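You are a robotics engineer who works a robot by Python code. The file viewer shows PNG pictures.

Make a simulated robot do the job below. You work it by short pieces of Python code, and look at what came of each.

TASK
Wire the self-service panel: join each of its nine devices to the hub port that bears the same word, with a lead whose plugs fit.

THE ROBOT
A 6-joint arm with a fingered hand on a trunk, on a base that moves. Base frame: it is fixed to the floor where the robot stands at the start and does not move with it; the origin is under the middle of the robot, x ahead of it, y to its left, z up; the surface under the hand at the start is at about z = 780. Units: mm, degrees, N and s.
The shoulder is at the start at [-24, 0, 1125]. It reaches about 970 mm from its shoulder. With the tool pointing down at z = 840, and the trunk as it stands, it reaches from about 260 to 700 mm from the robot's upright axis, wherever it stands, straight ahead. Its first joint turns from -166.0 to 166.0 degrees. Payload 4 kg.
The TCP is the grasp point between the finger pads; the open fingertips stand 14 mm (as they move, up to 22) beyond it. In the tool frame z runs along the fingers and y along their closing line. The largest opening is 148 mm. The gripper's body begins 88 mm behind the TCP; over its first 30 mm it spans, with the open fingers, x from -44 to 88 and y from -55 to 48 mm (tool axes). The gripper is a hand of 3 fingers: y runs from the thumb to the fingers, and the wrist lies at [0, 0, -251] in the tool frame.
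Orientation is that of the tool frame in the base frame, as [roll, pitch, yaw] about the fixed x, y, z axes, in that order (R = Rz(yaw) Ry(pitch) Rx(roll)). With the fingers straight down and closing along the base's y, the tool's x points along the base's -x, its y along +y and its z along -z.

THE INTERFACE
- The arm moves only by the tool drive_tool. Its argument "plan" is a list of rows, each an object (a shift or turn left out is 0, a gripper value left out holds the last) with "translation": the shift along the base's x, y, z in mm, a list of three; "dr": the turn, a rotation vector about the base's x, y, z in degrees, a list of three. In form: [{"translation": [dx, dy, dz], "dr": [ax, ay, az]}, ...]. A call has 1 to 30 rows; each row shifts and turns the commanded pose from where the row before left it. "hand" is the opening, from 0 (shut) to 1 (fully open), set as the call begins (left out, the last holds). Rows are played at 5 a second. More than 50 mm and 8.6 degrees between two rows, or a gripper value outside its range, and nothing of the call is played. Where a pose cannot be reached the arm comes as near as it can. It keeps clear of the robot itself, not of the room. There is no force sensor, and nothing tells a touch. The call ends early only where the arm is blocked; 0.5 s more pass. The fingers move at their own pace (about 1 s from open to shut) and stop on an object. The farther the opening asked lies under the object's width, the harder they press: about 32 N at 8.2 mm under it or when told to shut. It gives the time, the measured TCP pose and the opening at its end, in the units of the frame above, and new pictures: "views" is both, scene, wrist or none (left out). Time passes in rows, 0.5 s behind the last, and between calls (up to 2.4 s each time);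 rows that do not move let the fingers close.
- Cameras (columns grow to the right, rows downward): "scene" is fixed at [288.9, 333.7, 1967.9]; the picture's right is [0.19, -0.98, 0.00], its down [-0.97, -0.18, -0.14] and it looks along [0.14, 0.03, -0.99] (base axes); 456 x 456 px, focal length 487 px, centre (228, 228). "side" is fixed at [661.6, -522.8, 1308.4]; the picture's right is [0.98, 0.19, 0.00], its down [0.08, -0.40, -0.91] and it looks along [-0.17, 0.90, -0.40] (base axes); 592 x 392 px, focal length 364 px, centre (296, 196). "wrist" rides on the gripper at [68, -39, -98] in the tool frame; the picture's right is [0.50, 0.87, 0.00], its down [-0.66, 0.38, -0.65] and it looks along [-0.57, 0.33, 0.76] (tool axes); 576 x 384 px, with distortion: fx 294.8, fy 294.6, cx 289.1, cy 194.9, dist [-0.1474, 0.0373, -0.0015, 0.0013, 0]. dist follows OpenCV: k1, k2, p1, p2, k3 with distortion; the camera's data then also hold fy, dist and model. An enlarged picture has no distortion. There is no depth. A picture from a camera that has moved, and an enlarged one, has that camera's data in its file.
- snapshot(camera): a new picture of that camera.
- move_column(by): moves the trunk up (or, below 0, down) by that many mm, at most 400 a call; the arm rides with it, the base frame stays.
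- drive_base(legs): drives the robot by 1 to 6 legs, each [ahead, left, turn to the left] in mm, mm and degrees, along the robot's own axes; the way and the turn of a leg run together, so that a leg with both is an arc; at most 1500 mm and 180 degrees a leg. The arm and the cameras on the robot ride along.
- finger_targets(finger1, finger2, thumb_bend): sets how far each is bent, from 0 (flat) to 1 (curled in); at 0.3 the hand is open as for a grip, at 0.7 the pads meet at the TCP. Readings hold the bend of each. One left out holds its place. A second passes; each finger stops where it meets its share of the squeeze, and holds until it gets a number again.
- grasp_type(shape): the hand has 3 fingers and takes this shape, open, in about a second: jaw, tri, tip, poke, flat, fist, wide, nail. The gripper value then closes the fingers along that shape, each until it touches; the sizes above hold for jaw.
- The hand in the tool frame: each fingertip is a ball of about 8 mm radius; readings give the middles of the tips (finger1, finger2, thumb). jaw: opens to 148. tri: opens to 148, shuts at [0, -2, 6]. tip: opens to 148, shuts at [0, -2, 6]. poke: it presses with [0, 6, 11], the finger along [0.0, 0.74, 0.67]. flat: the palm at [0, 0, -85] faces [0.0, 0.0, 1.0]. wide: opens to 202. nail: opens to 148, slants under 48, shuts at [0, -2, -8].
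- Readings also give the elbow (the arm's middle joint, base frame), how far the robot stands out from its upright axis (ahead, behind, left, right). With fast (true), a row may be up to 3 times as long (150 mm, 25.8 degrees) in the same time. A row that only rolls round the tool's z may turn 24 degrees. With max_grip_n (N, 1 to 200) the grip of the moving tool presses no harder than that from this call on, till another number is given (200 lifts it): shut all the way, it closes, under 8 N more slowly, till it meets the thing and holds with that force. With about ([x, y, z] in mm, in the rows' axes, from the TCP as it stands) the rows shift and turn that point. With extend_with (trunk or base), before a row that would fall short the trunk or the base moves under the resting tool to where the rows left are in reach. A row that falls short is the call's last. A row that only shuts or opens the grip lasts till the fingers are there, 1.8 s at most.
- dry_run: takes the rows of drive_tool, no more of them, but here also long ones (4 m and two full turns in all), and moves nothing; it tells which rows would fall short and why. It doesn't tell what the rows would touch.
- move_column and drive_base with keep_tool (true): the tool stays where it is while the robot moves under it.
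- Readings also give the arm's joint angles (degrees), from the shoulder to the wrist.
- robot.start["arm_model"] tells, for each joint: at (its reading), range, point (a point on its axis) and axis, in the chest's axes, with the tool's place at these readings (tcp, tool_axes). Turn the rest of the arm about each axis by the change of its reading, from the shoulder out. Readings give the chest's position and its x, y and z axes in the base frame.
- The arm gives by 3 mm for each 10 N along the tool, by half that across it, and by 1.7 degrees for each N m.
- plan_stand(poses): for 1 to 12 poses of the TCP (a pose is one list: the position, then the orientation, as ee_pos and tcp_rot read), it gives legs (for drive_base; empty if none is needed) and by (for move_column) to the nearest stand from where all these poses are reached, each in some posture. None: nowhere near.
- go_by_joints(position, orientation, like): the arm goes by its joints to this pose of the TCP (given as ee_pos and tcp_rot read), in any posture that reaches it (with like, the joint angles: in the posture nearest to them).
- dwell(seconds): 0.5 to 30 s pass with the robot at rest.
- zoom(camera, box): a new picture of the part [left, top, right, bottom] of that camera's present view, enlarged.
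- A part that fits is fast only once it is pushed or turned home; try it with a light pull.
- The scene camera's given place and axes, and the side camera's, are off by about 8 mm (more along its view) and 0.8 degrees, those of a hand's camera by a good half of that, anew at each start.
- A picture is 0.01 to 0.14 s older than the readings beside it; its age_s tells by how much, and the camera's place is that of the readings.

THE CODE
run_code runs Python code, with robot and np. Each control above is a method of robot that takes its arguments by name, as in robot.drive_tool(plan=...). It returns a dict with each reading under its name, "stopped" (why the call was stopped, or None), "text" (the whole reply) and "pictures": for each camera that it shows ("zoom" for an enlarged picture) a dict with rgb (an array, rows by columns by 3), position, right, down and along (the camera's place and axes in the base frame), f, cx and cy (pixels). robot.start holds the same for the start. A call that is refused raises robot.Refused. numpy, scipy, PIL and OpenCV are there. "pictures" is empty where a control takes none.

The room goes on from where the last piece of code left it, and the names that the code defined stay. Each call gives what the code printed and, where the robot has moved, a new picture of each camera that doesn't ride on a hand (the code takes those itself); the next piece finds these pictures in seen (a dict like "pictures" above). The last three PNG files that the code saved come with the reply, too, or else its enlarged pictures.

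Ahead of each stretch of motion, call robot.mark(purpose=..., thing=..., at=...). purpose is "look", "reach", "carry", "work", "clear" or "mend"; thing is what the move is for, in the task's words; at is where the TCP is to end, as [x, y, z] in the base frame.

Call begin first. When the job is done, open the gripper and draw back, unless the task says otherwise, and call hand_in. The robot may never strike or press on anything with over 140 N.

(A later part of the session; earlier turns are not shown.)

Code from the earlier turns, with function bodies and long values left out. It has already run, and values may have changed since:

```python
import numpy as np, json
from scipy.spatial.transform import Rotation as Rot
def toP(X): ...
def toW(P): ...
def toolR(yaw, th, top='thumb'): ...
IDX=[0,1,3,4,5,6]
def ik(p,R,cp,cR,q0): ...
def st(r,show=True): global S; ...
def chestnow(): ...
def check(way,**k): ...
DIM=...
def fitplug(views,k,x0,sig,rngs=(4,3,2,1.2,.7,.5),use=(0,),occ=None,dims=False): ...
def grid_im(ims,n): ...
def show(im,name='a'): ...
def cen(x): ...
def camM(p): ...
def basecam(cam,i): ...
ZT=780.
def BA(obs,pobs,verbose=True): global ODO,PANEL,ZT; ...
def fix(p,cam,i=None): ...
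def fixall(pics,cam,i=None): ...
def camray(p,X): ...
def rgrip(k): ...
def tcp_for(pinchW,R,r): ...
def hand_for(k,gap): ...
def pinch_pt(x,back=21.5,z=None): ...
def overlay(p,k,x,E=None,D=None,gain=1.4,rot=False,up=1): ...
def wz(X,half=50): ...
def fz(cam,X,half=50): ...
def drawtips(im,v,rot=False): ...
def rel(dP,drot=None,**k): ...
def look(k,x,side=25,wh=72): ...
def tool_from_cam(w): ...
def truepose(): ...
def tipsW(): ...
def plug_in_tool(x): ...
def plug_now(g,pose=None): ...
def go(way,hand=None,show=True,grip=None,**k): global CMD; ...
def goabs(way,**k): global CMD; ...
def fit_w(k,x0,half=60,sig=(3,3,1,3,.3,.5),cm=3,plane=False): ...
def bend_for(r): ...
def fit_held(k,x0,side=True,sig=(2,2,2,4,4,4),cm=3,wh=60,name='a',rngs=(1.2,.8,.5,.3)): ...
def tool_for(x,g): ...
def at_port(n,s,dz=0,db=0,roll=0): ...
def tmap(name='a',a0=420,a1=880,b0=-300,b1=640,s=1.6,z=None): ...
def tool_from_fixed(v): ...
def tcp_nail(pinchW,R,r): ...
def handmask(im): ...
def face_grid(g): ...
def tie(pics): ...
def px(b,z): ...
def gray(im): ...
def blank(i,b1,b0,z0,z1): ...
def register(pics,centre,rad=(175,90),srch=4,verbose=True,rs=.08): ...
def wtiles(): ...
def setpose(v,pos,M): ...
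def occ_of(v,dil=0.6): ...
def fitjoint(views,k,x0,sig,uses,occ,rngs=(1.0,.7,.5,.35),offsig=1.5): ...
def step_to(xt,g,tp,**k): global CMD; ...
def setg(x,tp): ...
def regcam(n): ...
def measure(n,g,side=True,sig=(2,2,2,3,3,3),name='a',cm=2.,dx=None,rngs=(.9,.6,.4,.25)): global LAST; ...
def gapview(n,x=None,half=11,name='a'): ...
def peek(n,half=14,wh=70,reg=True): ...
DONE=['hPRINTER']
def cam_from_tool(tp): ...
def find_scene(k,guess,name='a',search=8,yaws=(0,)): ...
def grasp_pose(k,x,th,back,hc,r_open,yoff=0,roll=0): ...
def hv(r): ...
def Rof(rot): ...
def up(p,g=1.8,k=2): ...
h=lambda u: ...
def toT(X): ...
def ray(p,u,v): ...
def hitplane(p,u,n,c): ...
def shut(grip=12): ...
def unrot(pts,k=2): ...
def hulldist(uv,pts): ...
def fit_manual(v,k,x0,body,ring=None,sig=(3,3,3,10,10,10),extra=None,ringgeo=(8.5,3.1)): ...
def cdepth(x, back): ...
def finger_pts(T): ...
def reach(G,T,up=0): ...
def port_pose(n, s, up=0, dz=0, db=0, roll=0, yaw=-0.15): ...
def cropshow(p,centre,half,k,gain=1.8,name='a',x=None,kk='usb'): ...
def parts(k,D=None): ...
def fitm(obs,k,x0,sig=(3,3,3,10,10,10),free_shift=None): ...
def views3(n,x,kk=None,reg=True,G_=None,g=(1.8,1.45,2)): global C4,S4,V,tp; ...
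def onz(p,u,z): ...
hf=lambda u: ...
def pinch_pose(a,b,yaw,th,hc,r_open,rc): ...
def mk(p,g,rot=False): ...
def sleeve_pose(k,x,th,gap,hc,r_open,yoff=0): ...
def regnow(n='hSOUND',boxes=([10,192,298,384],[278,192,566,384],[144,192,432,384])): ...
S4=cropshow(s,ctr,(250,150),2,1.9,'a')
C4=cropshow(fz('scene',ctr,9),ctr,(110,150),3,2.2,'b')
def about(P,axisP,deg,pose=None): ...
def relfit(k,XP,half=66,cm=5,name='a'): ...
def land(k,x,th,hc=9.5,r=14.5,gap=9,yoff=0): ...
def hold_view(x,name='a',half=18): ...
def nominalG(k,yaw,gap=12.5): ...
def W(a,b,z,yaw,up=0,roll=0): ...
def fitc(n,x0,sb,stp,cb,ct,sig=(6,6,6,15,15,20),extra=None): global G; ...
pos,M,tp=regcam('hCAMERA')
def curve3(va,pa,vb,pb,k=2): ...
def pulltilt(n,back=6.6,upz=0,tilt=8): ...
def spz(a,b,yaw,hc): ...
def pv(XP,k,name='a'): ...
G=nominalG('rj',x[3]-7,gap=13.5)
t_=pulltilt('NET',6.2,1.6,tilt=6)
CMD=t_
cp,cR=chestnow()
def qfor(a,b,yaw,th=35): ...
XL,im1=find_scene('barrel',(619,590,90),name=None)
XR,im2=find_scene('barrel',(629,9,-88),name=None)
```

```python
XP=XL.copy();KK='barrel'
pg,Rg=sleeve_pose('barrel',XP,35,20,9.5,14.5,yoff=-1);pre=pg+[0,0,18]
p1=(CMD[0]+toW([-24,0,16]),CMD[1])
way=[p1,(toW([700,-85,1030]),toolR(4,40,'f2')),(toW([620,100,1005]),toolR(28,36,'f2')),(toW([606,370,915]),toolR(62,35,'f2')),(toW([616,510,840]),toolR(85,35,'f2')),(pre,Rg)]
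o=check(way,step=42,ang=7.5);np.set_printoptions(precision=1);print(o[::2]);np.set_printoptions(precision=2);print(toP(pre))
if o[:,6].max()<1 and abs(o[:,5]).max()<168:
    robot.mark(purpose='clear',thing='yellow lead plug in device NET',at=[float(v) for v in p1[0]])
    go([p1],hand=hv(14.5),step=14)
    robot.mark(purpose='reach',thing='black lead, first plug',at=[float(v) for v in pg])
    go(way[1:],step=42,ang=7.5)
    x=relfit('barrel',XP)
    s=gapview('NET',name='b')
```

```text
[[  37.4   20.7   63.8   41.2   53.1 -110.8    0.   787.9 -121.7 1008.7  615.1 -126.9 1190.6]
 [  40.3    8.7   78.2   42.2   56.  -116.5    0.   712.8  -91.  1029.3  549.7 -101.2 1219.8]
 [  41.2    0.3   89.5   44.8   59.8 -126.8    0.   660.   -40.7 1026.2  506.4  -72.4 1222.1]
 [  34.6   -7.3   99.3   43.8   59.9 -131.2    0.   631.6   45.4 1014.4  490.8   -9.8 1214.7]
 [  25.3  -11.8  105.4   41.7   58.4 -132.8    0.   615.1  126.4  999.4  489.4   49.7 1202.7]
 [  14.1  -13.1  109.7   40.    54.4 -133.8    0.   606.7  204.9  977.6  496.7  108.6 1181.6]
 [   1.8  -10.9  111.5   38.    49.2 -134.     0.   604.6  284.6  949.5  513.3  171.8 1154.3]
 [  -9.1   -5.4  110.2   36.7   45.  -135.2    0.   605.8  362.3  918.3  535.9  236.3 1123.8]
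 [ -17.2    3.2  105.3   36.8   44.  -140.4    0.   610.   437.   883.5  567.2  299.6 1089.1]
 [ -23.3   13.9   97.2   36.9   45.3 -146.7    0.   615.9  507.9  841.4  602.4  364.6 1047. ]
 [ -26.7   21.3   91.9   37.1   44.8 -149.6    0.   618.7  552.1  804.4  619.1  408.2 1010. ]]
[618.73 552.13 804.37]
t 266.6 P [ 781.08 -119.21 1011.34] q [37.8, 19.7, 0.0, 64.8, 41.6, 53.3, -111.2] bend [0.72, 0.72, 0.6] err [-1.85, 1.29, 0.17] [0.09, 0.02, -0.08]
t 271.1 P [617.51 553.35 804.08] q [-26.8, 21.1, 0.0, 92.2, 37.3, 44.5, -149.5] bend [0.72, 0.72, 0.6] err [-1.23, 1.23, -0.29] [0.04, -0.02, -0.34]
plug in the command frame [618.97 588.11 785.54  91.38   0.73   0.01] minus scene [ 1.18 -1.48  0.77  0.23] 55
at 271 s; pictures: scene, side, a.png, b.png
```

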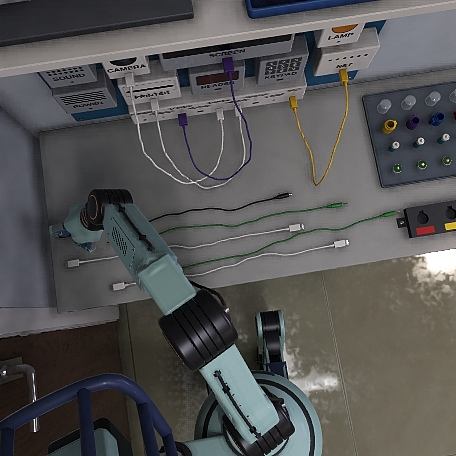

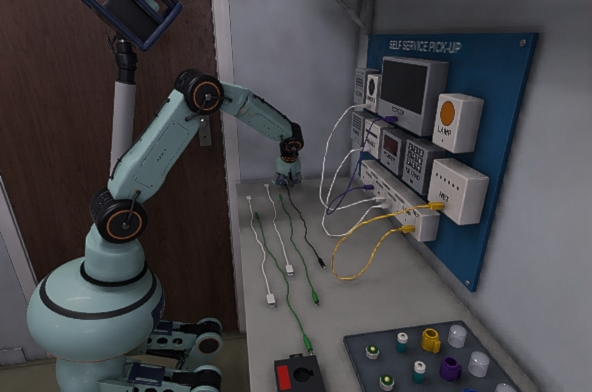

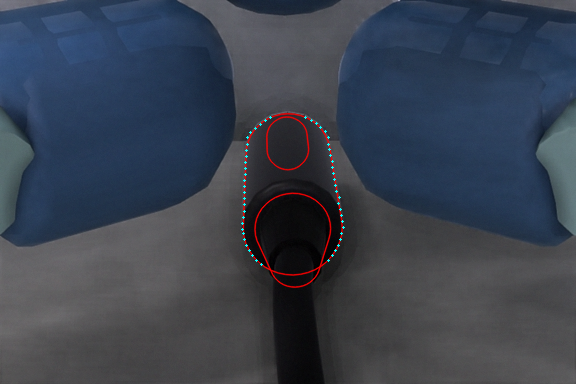

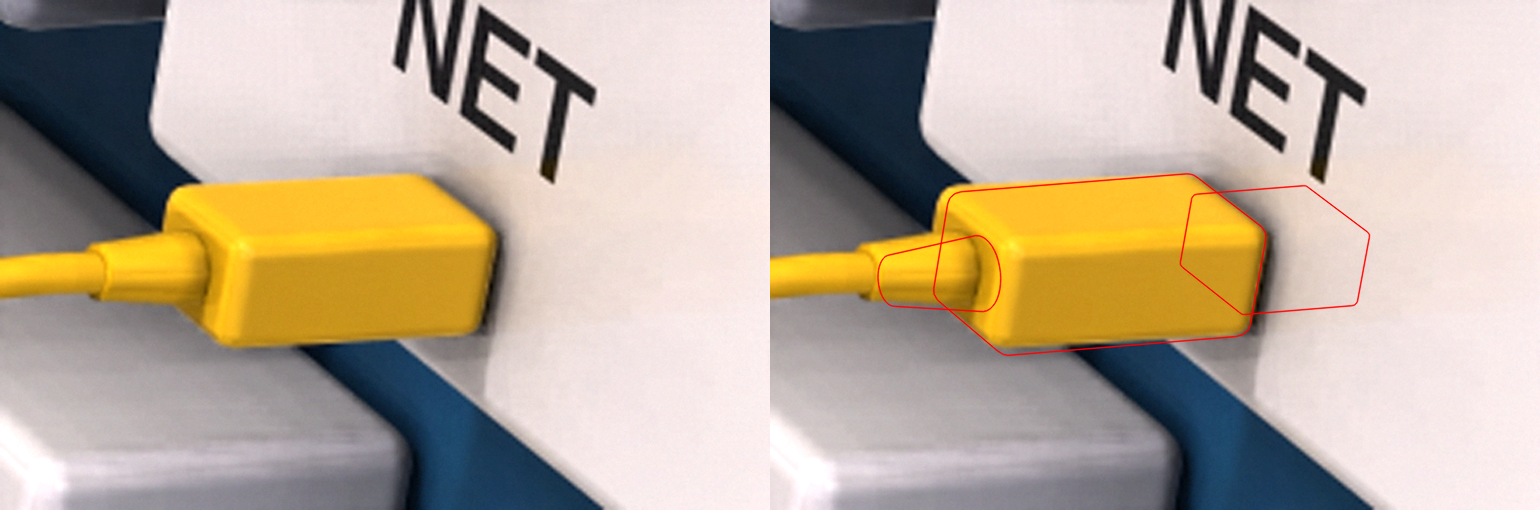

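```python
go(land('barrel',x,35,hc=9.2,gap=10.8,yoff=0),step=6,ang=3.5)
shut(12)
pv(XP,'barrel')
```

```text
t 272.6 P [618.19 560.4  785.85] q [-27.1, 23.4, 0.0, 91.5, 38.1, 43.9, -151.5] bend [0.72, 0.72, 0.6] err [-1.46, 0.55, -0.77] [-0.03, 0.02, -0.22]
t 273.3 tips [[8.5, 5.0, -7.1], [-9.1, 4.6, -8.9], [-0.2, -10.0, -6.9]] [0.73, 0.74, 0.63] None
f2-f1 17.7 f2-th 17.2 f1-th 17.3 [-1.34  0.53 -0.91]
at 274 s; pictures: scene, side, a.png
```

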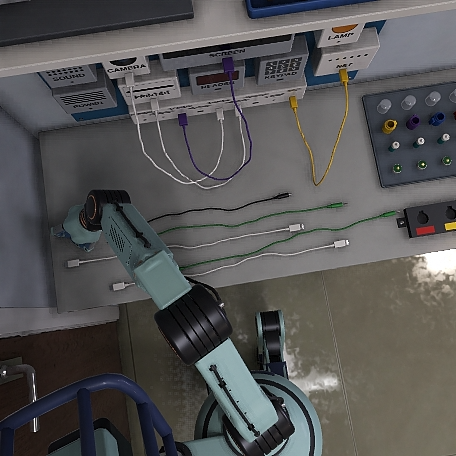

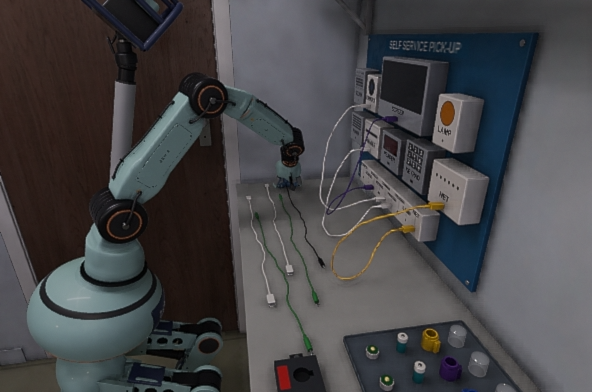

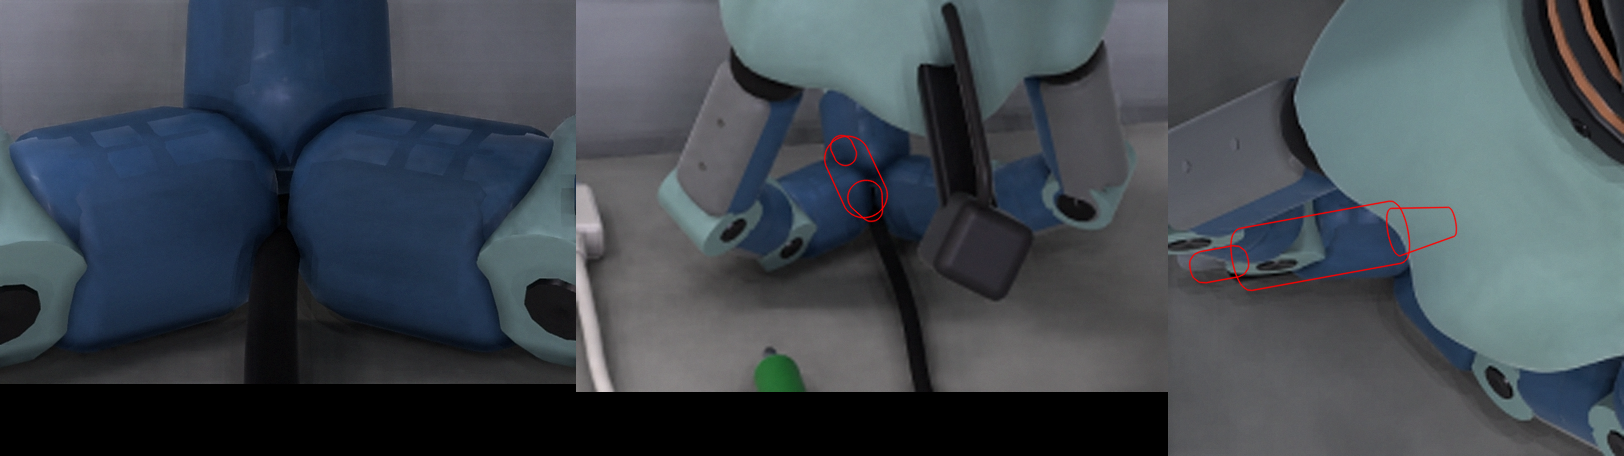

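```python
r=robot.snapshot(camera='wrist');print({k:v for k,v in r.items() if k not in('pictures',)})
pos,M=cam_from_tool(CMD);vv=setpose(wz(cen(XP),50),pos,M);show(up(vv,3.2,2)[::-1,::-1].copy(),'a')
```

```text
{'stopped': None, 'text': 'taken', 'taken': ''}
at 274 s; pictures: a.png
```

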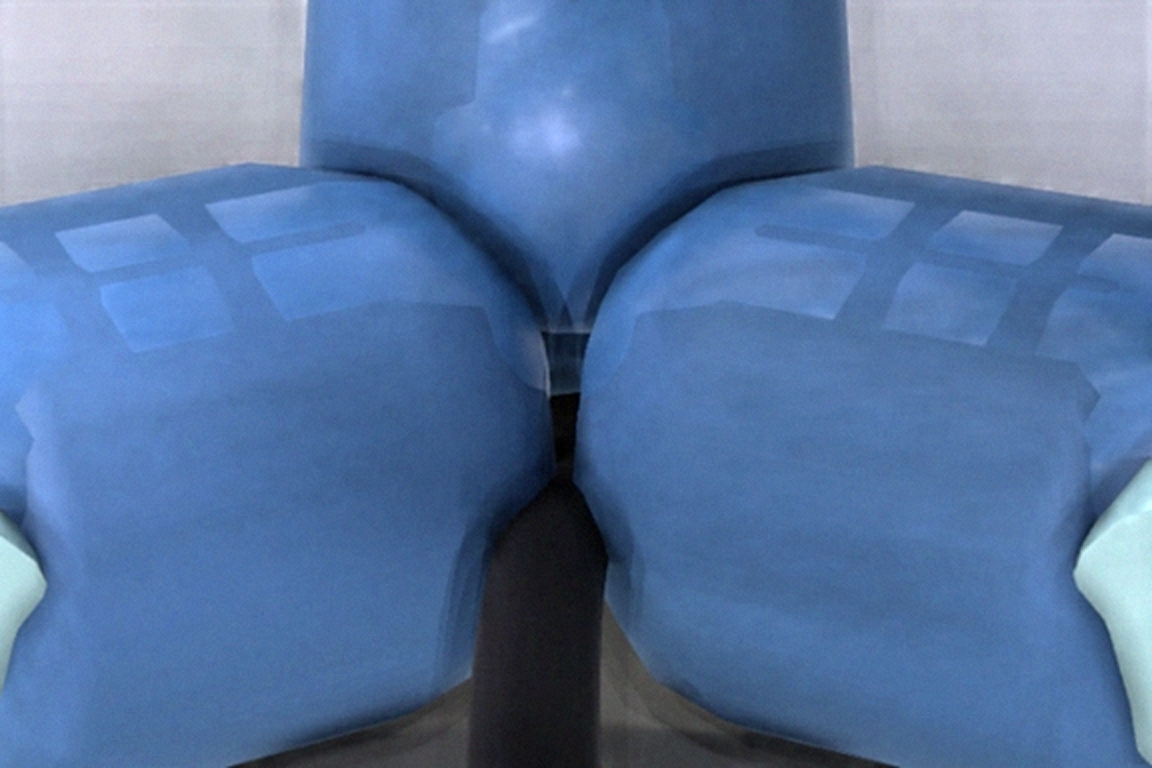

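```python
G=nominalG('barrel',x[3],gap=12.5)
robot.mark(purpose='carry',thing='black lead, first plug to hub port POWER',at=[float(v) for v in tool_for(port_pose('hPOWER',15),G)[0]])
rel([3,-4,22],step=9)
hold_view(plug_now(G,CMD));print(S['fingertips'])
```

```text
t 274.6 P [622.81 555.88 808.72] q [-26.8, 21.8, 0.0, 90.1, 36.5, 46.4, -149.3] bend [0.74, 0.76, 0.63] err [0.16, 0.03, 0.11] [0.11, -0.01, -0.39]
[[8.8, 6.9, -8.5], [-5.4, 3.3, -9.6], [-0.4, -8.4, -8.4]]
at 275 s; pictures: scene, side, a.png
```

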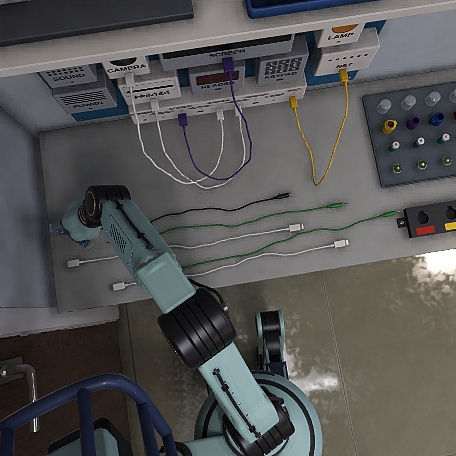

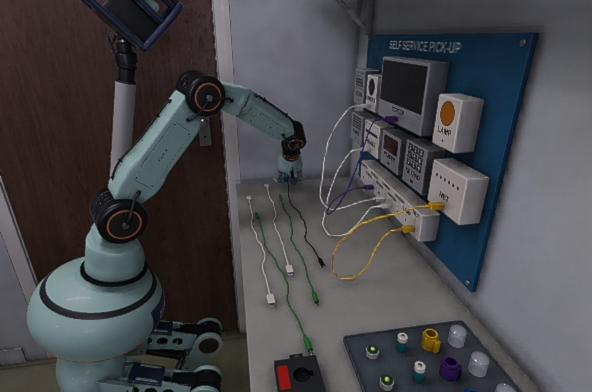

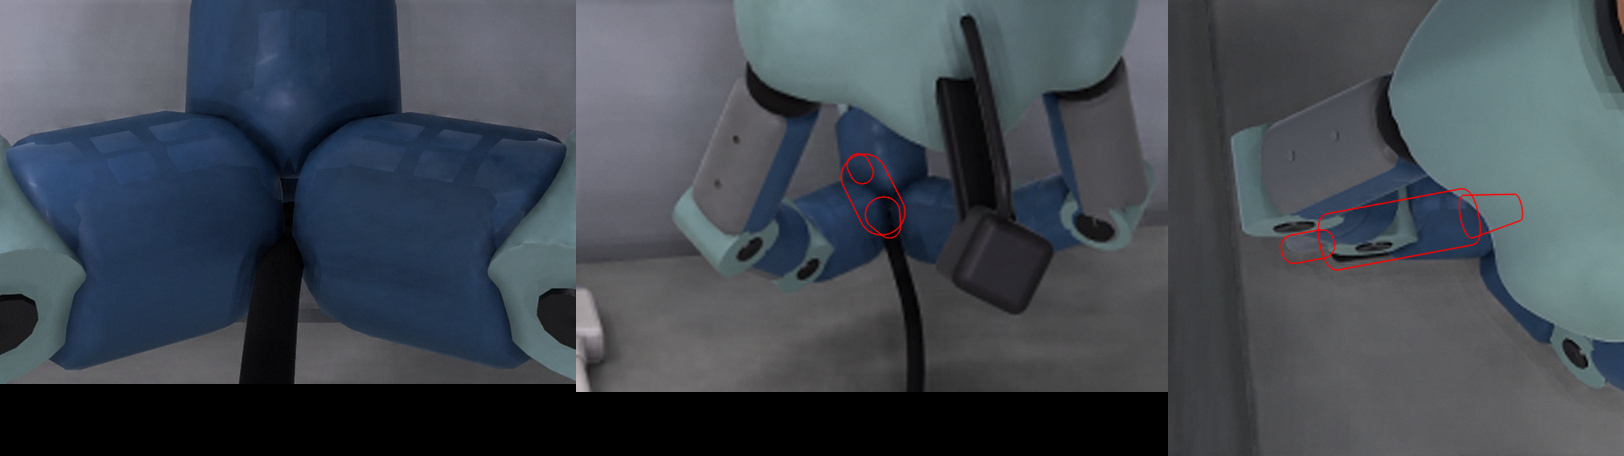

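```python
way=[W(700,520,850,62,0,-3),W(780,400,888,18,0,-12),tool_for(port_pose('hPOWER',15,0,roll=-16),G)]
o=check(way,step=32,ang=6);np.set_printoptions(precision=1);print(o[::2]);np.set_printoptions(precision=2)
if o[:,6].max()<1 and abs(o[:,2:6]).max()<168 and abs(o[:,4]).min()>8:
    go(way,step=32,ang=6)
    x=views3('hPOWER',None,G_=G,g=(2.3,2.4,2));print(S['fingertips'])
```

```text
[[ -26.3   21.1   90.4   36.1   45.1 -147.     0.   630.2  549.   813.9  624.5  405.5 1019.7]
 [ -24.8   17.7   92.6   34.1   39.3 -137.4    0.   656.3  524.   832.   617.8  385.9 1038. ]
 [ -23.9   15.    94.4   29.5   33.5 -125.2    0.   679.7  498.7  847.5  610.1  372.5 1053. ]
 [ -24.1   12.8   95.5   17.7   28.4 -106.4    0.   699.2  473.7  860.5  601.2  369.5 1066.8]
 [ -25.1   11.3   95.6   -1.2   26.1  -80.7    0.   715.4  449.3  873.2  593.9  373.7 1079.4]
 [ -26.1   11.    94.7  -21.    27.9  -54.5    0.   730.7  423.4  883.4  591.8  380.3 1088. ]
 [ -26.4   12.1   92.7  -35.7   32.7  -33.8    0.   747.9  393.8  888.7  598.4  386.1 1090.2]
 [ -25.5   15.    88.   -42.9   40.1  -21.5    0.   768.6  356.9  889.8  619.6  387.5 1089.5]
 [ -24.1   17.7   83.7  -45.5   45.7  -16.     0.   784.5  326.9  890.1  640.7  383.9 1087.7]]
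t 278.4 P [784.03 328.87 890.7 ] q [-24.2, 17.6, 0.0, 83.6, -45.9, 45.9, -15.6] bend [0.73, 0.76, 0.63] err [-0.47, 1.98, 0.64] [-0.21, -0.1, -0.27]
register 33 shift [1.01, -2.24, -0.2] rot [-0.01, -0.0, 0.04] res 0.016 out 0
assumed [816.66 326.16 889.78  -0.42   0.12 -16.17] tip-port [-14.45  -0.45   0.56]
[[8.4, 5.5, -7.0], [-5.4, 3.3, -9.6], [-0.4, -8.4, -8.4]]
at 279 s; pictures: scene, side, b.png, a.png
```

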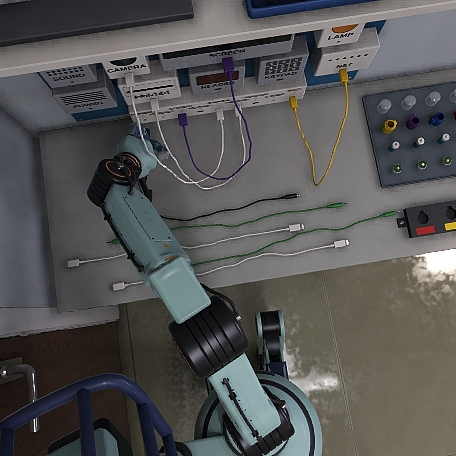

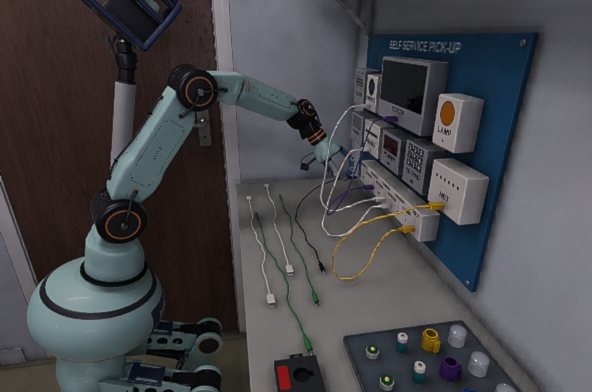

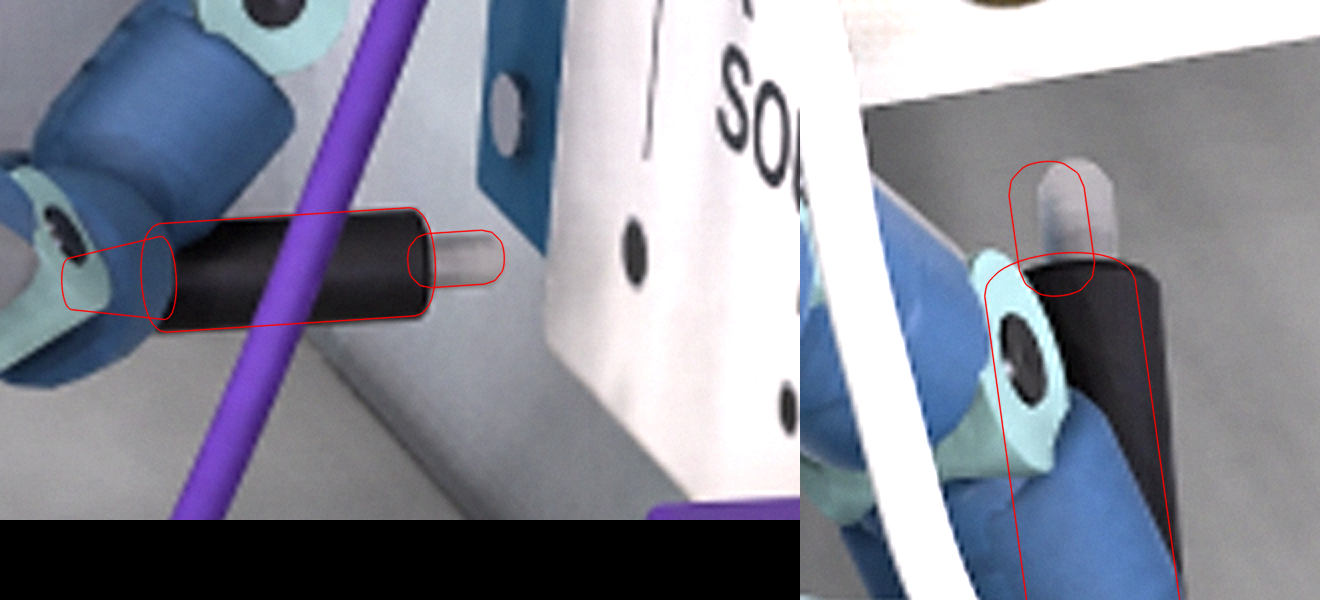

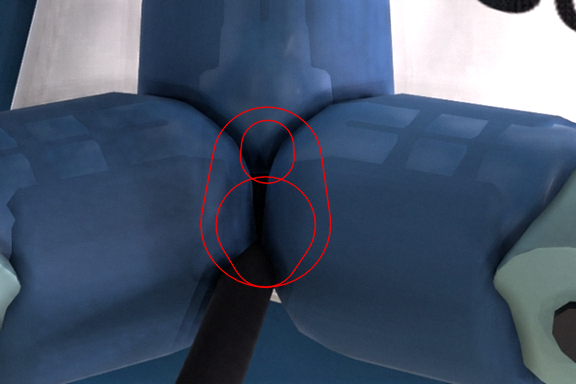

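```python
x=fitc('hPOWER',x,[(240,219),(290,216),(370,211),(410,209),(433,260),(400,317),(340,322),(230,329),(180,332)],
 [(450,234),(480,233),(503,262),(450,289),(480,288)],
 [(1160,300),(1167,380),(1175,480),(1181,550),(1060,262),(1140,265)],[(1038,200),(1042,245),(1113,200),(1117,245),(1075,157)],sig=(6,6,6,15,15,.01))
im=np.zeros((600,1320,3),np.uint8);im[:520,:800]=overlay(S4,'barrel',x,gain=2.0);im[:,800:]=overlay(C4,'barrel',x,gain=2.0);show(im,'b')
```

```text
fit [816.03 324.38 890.26  -3.52   1.07 -16.17   0.02  -0.01   0.     0.02] sd [0.3  0.33 0.38 0.49 0.51 0.01] 
 res [0.1, 0.1, 0.2, 0.2, 0.4, -0.6, 0.0, 0.2, 0.1, -0.1, -0.3, -0.6, 0.3, 0.6, -0.0, 0.1, -0.1, -0.0, -1.1, 0.0, -0.1, -0.2, -0.2, -0.1, 1.6]
tips [[-39.3, 8.6, 4.1], [-31.4, 0.2, 12.4], [-38.6, -7.8, 5.6]] theta_eff 34.9 knuckles [-15.7 -13. ]
tip end - port [-15.1   -2.69   1.18]
at 279 s; pictures: b.png
```

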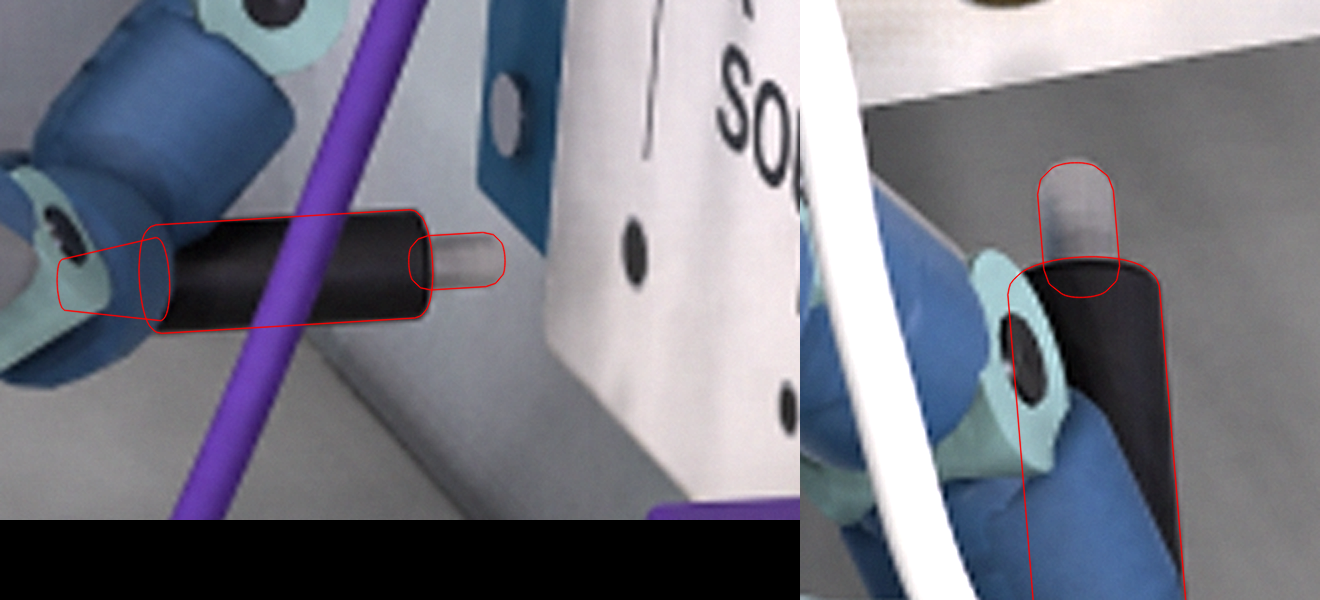

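```python
robot.mark(purpose='work',thing='black lead plug into hub port POWER',at=[float(v) for v in tool_for(port_pose('hPOWER',-8.5,roll=-16),G)[0]])
step_to(port_pose('hPOWER',2.0,0,roll=-16),G,tp,step=4,ang=2.5)
x=views3('hPOWER',None,G_=G,g=(2.0,2.0,2));print(S['fingertips'])
```

```text
t 279.7 P [796.93 328.24 890.19] q [-22.7, 18.8, 0.0, 80.8, -41.4, 44.9, -23.3] bend [0.73, 0.76, 0.63] err [-1.13, 1.24, 0.09] [0.01, 0.28, -0.01]
register 29 shift [0.03, -1.63, 0.16] rot [0.01, -0.02, -0.09] res 0.022 out 0
assumed [828.01 326.1  889.36  -0.17  -0.27 -16.09] tip-port [-3.1  -0.48  0.08]
[[8.4, 5.5, -7.0], [-5.4, 3.3, -9.6], [-0.4, -8.4, -8.4]]
at 280 s; pictures: scene, side, b.png, a.png
```

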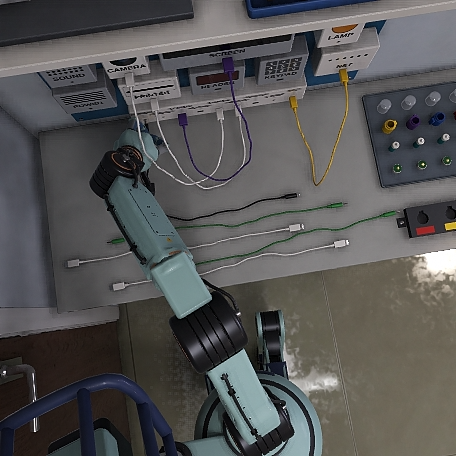

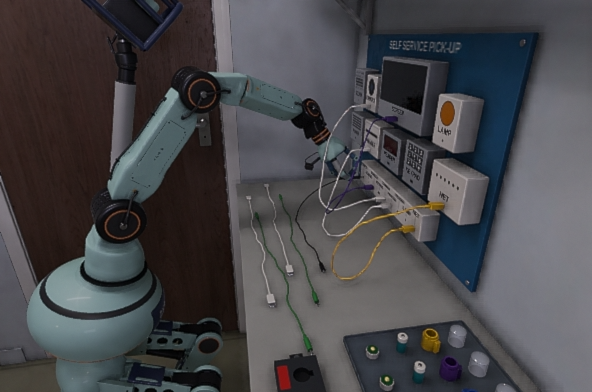

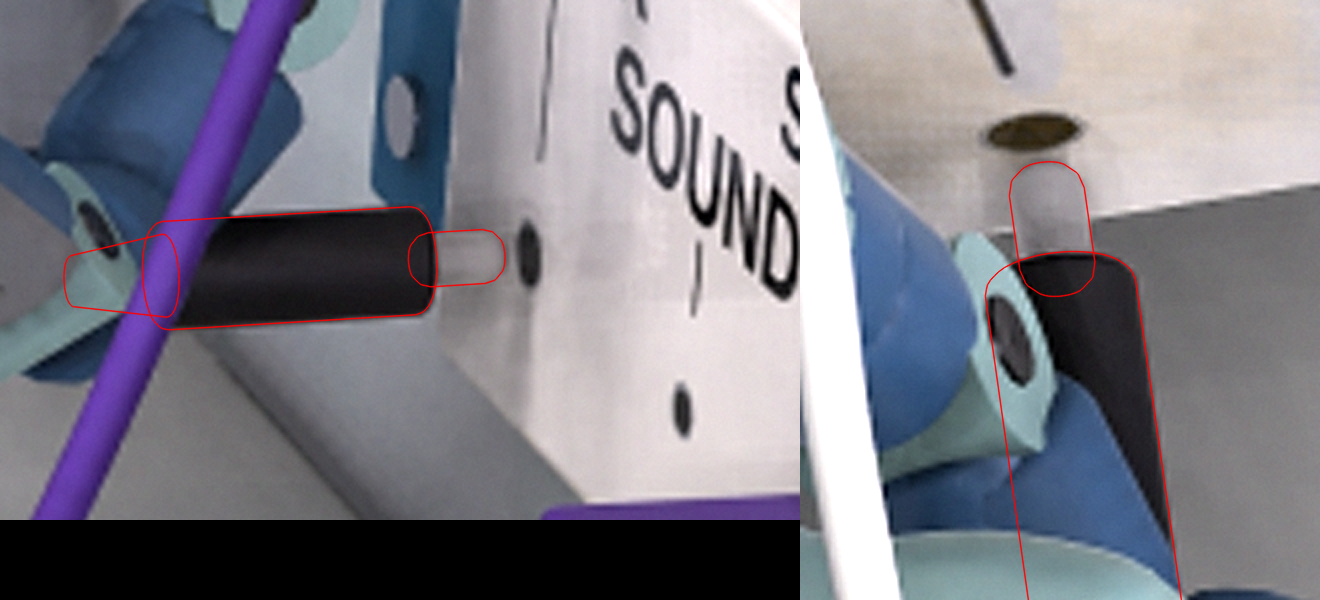

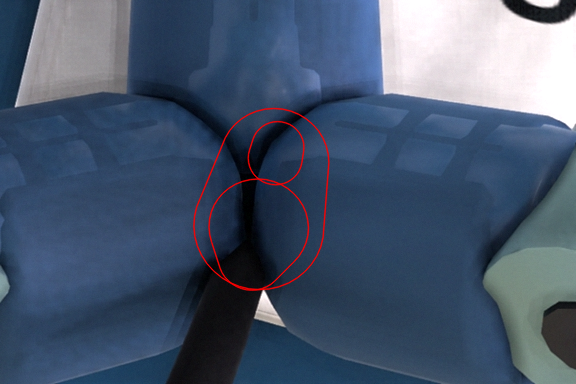

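```python
CMD=tp
go([(CMD[0]+toW([2.3,0.5,-0.1]),CMD[1]),(CMD[0]+toW([7.2,0.5,-0.4]),CMD[1])],step=3)
x=views3('hPOWER',None,G_=G,g=(2.0,2.0,2));print(S['fingertips'])
```

```text
t 281.1 P [801.   328.58 889.79] q [-22.5, 19.8, 0.0, 79.2, -40.8, 45.4, -24.1] bend [0.74, 0.76, 0.63] err [-3.17, 1.54, -0.17] [0.02, 0.1, -0.03]
register 29 shift [1.48, -1.34, 0.0] rot [-0.0, 0.0, -0.03] res 0.026 out 0
assumed [833.52 326.8  888.74  -0.19  -0.37 -16.09] tip-port [ 2.41  0.22 -0.56]
[[8.4, 5.5, -7.0], [-5.4, 3.3, -9.6], [-0.4, -8.4, -8.4]]
at 281 s; pictures: scene, side, b.png, a.png
```

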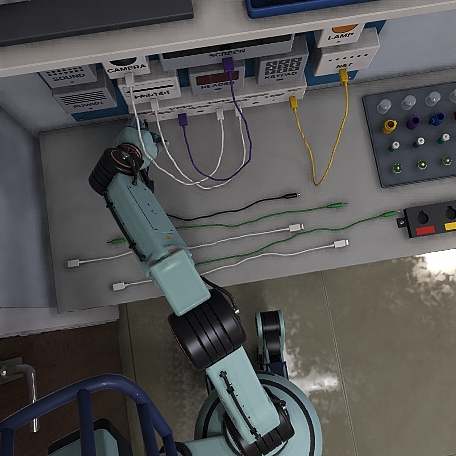

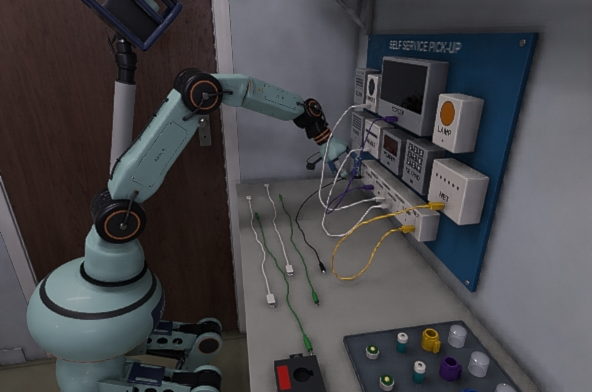

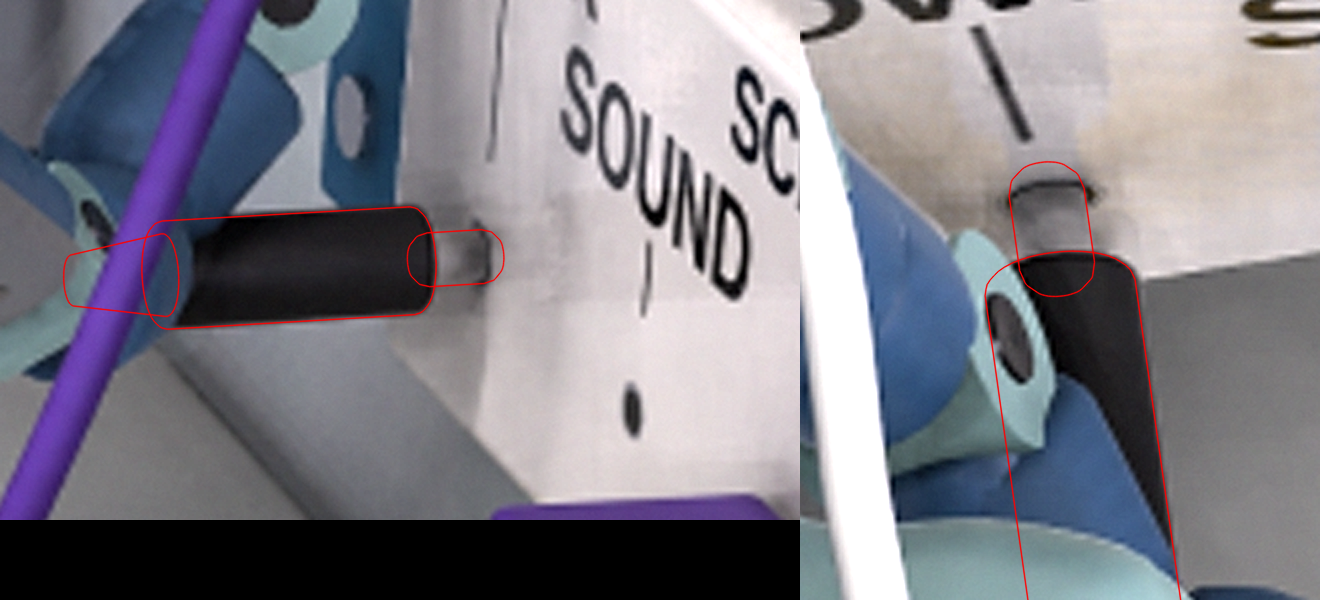

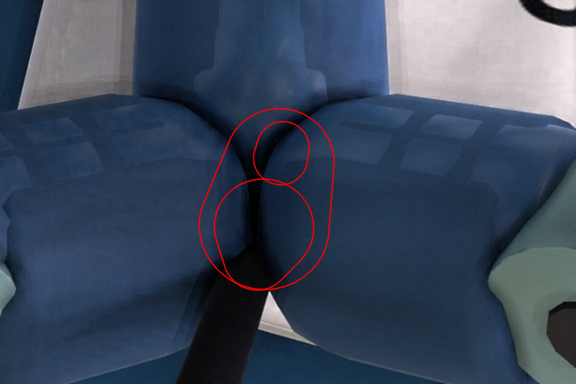

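```python
rel([10.2,-0.5,-0.6],step=3.5)
x=views3('hPOWER',port_pose('hPOWER',-8.5),g=(2.0,2.0,2))
print(toP(tp[0]),toP(tp[0]-CMD[0]),plug_now(G,tp),S['fingertips'])
```

```text
t 282.1 P [809.23 327.67 890.2 ] q [-22.1, 21.2, 0.0, 76.8, -39.8, 46.0, -25.6] bend [0.73, 0.76, 0.63] err [-5.13, 1.13, 0.84] [-0.04, 0.19, -0.12]
register 29 shift [1.59, -0.58, -0.35] rot [-0.05, 0.03, -0.01] res 0.035 out 0
assumed [839.61 326.57 889.24  -0.15   0.     0.  ] tip-port [8.5 0.  0. ]
[810.84 327.2  889.93] [-3.52  0.66  0.57] [841.89 326.72 888.86  -0.25  -0.42 -16.12] [[7.9, 4.9, -6.8], [-5.4, 3.3, -9.6], [-0.6, -9.4, -7.0]]
at 282 s; pictures: scene, side, b.png, a.png
```

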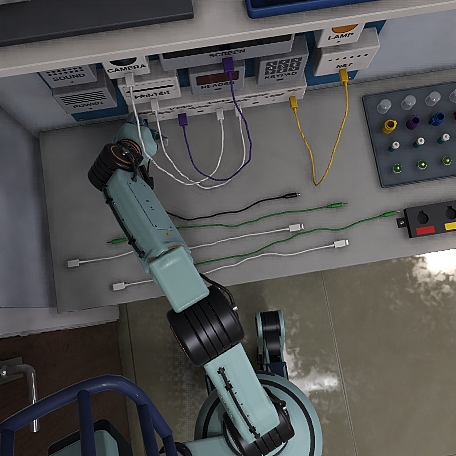

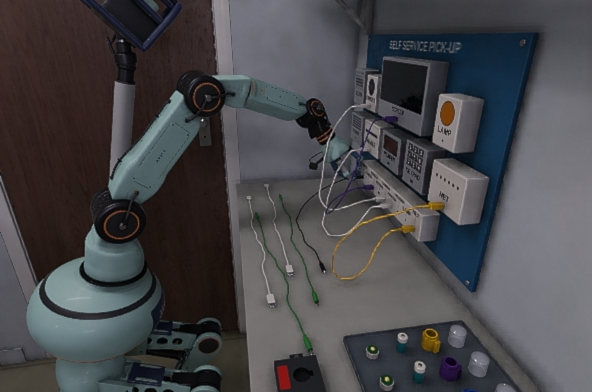

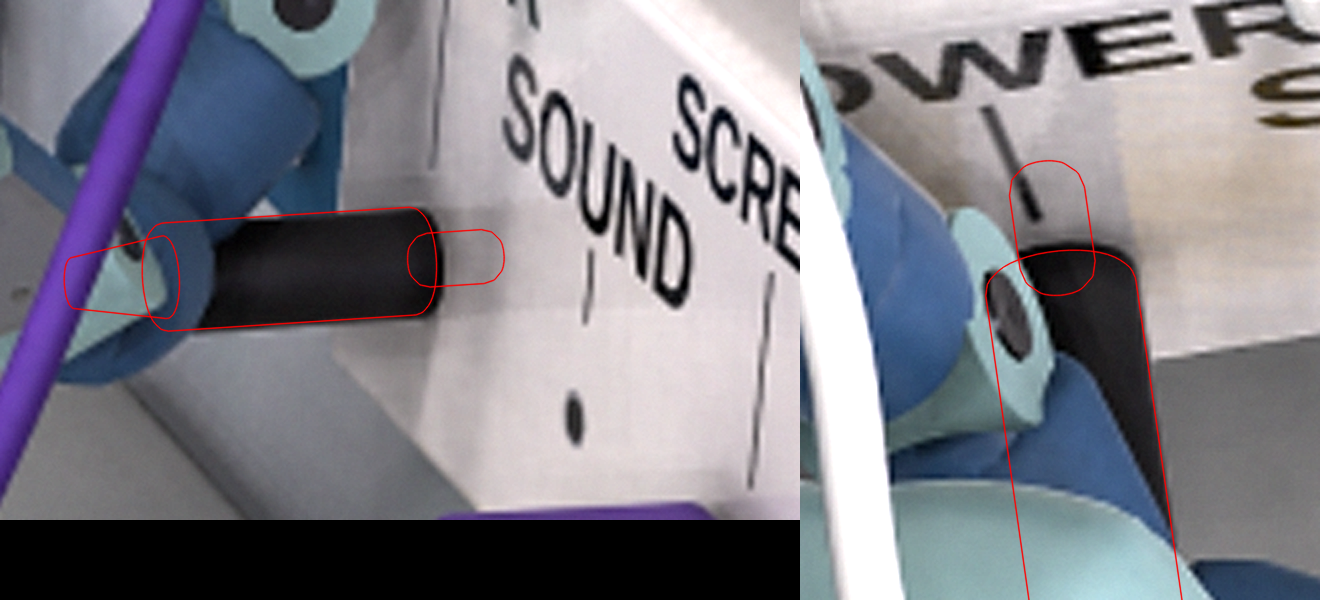

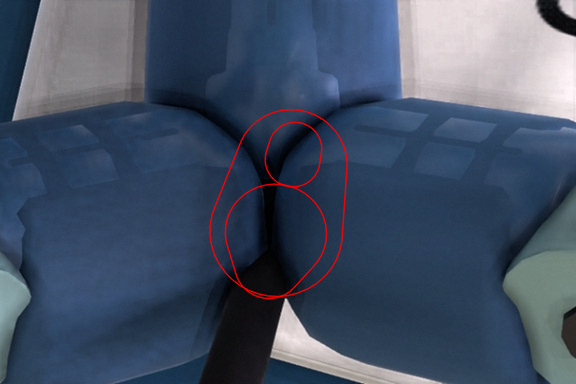

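```python
t_=pulltilt('hPOWER',5.6,0.6,tilt=8)
print(toP(t_[0]),S['fingertips'])
tmap('a')
```

```text
register 36 shift [2.37, -1.38, -0.16] rot [-0.05, 0.04, 0.08] res 0.044 out 0
tcp-cmd [ 0.49  0.2  -0.81]
[809.5  326.74 890.03] [[8.1, 6.0, -6.8], [-5.0, 3.4, -8.5], [-0.6, -9.4, -7.0]]
at 283 s; pictures: scene, side, b.png, a.png
```

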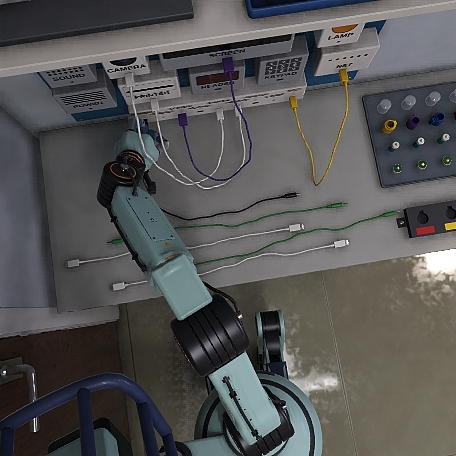

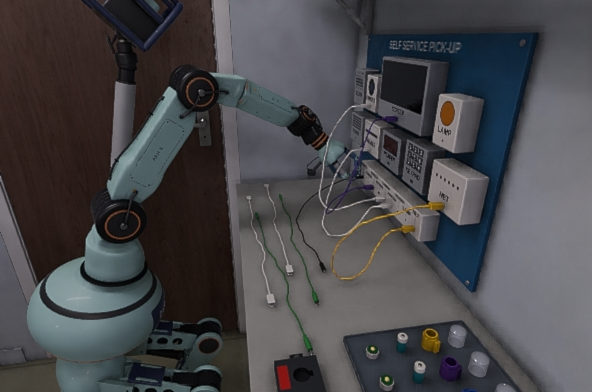

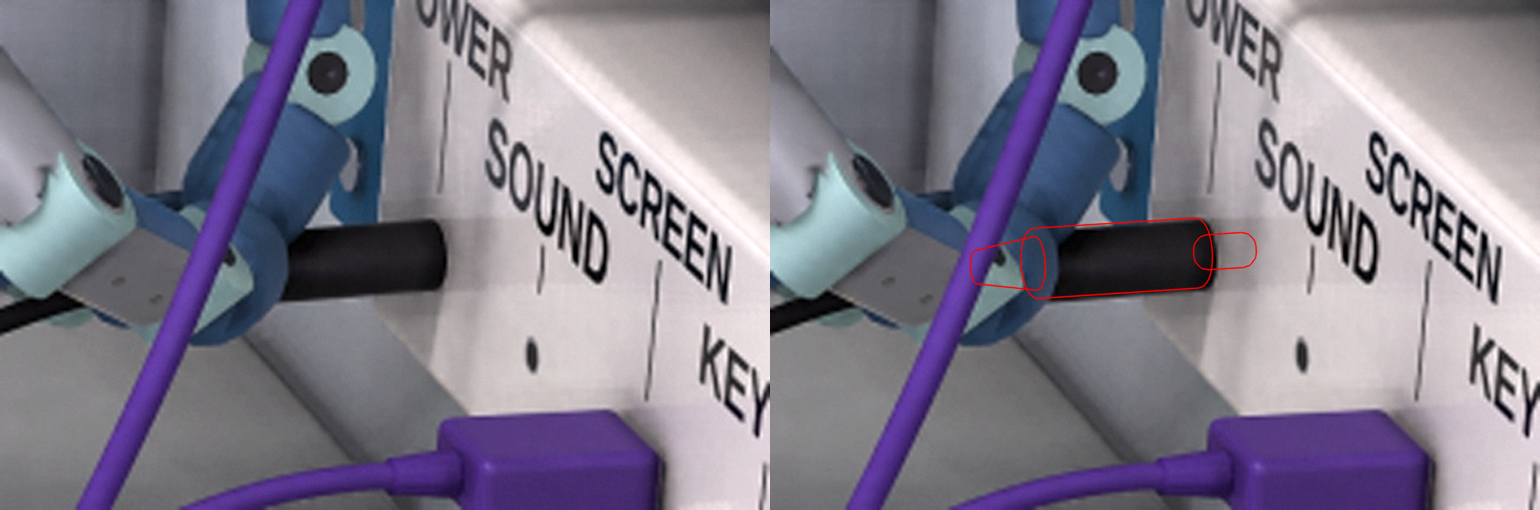

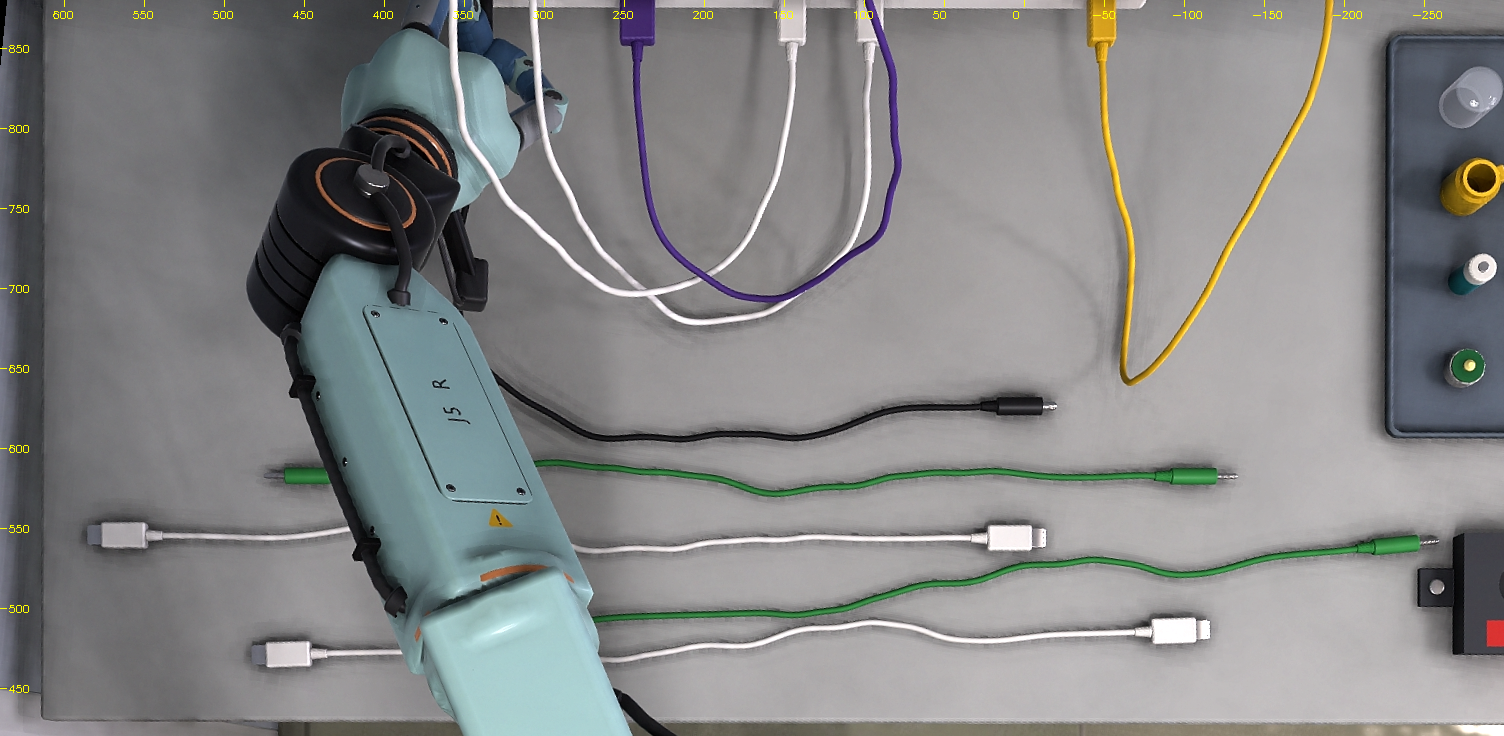

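```python
CMD=t_;DONE.append('hPOWER')
def find_round(k,guess,name='a'):
    """slide the fitted plug along its axis to where the body's front face is"""
    x0=np.array([guess[0],guess[1],ZT+DIM[k]['H']/2,guess[2],0,0.]);c=fz('scene',cen(x0),19)
    x,EE,D=fitplug([c],k,x0,[3,3,.01,6,.01,.01],rngs=(2.5,1.5,1,.7,.5),use=(0,1));im=overlay(c,k,x,EE[0][0],gain=1.9)
    if name: show(im,name)
    print('scene',x);return x,im
XP,im=find_round('barrel',(626,-11,-90),name='b')
pg,Rg=sleeve_pose('barrel',XP,35,20,9.5,14.5);pre=pg+toW([1,0,18])
p1=(CMD[0]+toW([-24,4,16]),CMD[1])
Rr=lambda yaw,th,roll: Rot.from_rotvec(np.radians(roll)*toW([np.cos(np.radians(yaw)),np.sin(np.radians(yaw)),0])).as_matrix()@toolR(yaw,th,'f2')
way=[p1,(toW([745,365,927]),Rr(2,42,-14)),(toW([665,380,928]),Rr(-6,39,-8)),(toW([588,270,915]),Rr(-28,36,0)),(toW([586,130,880]),Rr(-65,35,0)),(toW([608,62,835]),Rr(-84,35,0)),(pre,Rg)]
o=check(way,step=42,ang=7.5);np.set_printoptions(precision=1);print(o);np.set_printoptions(precision=2);print(toP(pre))
```

```text
scene [625.87 -10.86 784.77 -89.61   0.    -0.  ]
[[ -24.    14.9   89.3  -55.5   38.3   -8.4    0.   791.5  328.8  902.4  622.1  376.9 1081.3]
 [ -27.5   11.3   92.   -55.1   40.6   -6.7    0.   763.6  350.1  920.9  594.2  393.3 1101. ]
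 [ -31.3    8.3   95.5  -55.5   43.1   -1.9    0.   731.3  369.6  927.3  564.4  409.8 1110.4]
 [ -35.4    4.7  100.4  -55.2   46.9    5.7    0.   687.2  379.4  927.9  527.6  421.8 1116.9]
 [ -37.4    2.2  103.4  -54.    49.6   11.7    0.   659.1  377.3  927.8  506.4  423.4 1121.7]
 [ -37.    -1.5  108.2  -53.7   50.9   18.4    0.   634.2  351.4  925.3  487.8  405.9 1121.8]
 [ -34.4   -6.3  114.2  -52.8   50.5   23.5    0.   608.6  311.8  920.8  469.2  373.7 1120.1]
 [ -30.8  -10.   118.6  -51.1   49.6   26.8    0.   589.7  274.3  915.7  458.2  342.7 1118.3]
 [ -28.2  -10.8  119.9  -50.6   51.2   31.     0.   581.   245.8  910.8  459.1  327.9 1114.3]
 [ -25.2  -10.4  120.   -50.    52.7   34.6    0.   577.6  218.5  905.6  467.1  314.4 1109.5]
 [ -21.8   -9.2  119.2  -49.1   54.    37.6    0.   578.   191.9  899.5  480.5  300.  1104. ]
 [ -18.1   -7.3  117.8  -48.    55.1   40.4    0.   580.8  165.9  892.4  497.7  284.6 1097.4]
 [ -14.3   -4.8  115.9  -46.8   56.1   43.     0.   584.5  140.4  884.   517.   267.9 1089.4]
 [ -10.7   -1.9  113.8  -45.6   57.    46.     0.   588.8  115.4  873.   537.4  249.9 1078.6]
 [  -7.     2.2  111.   -44.6   57.5   49.2    0.   596.4   90.6  856.7  562.   230.3 1062.3]
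 [  -3.5    7.   107.2  -43.4   58.2   52.1    0.   606.7   65.1  837.4  589.5  208.1 1043. ]
 [   0.2   12.   103.5  -42.7   57.5   53.5    0.   620.1   37.9  814.7  614.7  181.8 1020.3]
 [   1.6   14.3  101.7  -42.5   57.2   54.     0.   626.6   26.6  804.4  625.6  170.6 1010. ]]
[626.61  26.61 804.37]
at 283 s; pictures: b.png
```

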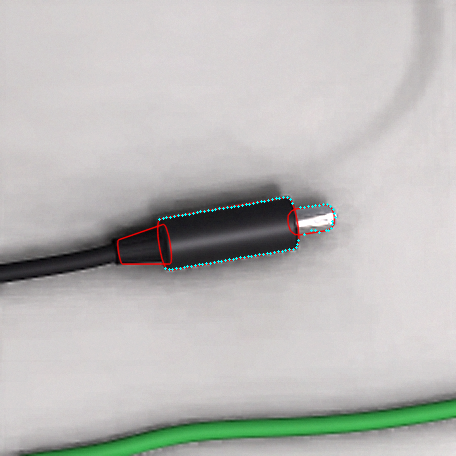

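```python
robot.mark(purpose='clear',thing='black lead plug in hub port POWER',at=[float(v) for v in p1[0]])
go([p1],hand=hv(14.5),step=14)
robot.mark(purpose='reach',thing='black lead, second plug',at=[float(v) for v in pg])
go(way[1:],step=42,ang=7.5)
x=relfit('barrel',XP)
s=gapview('hPOWER',name='b')
```

```text
t 284.4 P [783.94 330.32 905.86] q [-24.8, 14.1, 0.0, 90.0, -56.1, 39.1, -7.1] bend [0.72, 0.72, 0.6] err [-1.56, -0.42, -0.17] [0.04, -0.18, -0.39]
t 288.2 P [625.62  28.39 803.4 ] q [1.4, 14.3, 0.0, 101.8, -42.4, 57.4, 54.5] bend [0.72, 0.72, 0.6] err [-0.99, 1.78, -0.97] [0.0, -0.22, -0.31]
plug in the command frame [626.43  -8.33 786.68 -89.59   0.7   -0.01] minus scene [0.57 2.53 1.92 0.02] 54
at 288 s; pictures: scene, side, a.png, b.png
```

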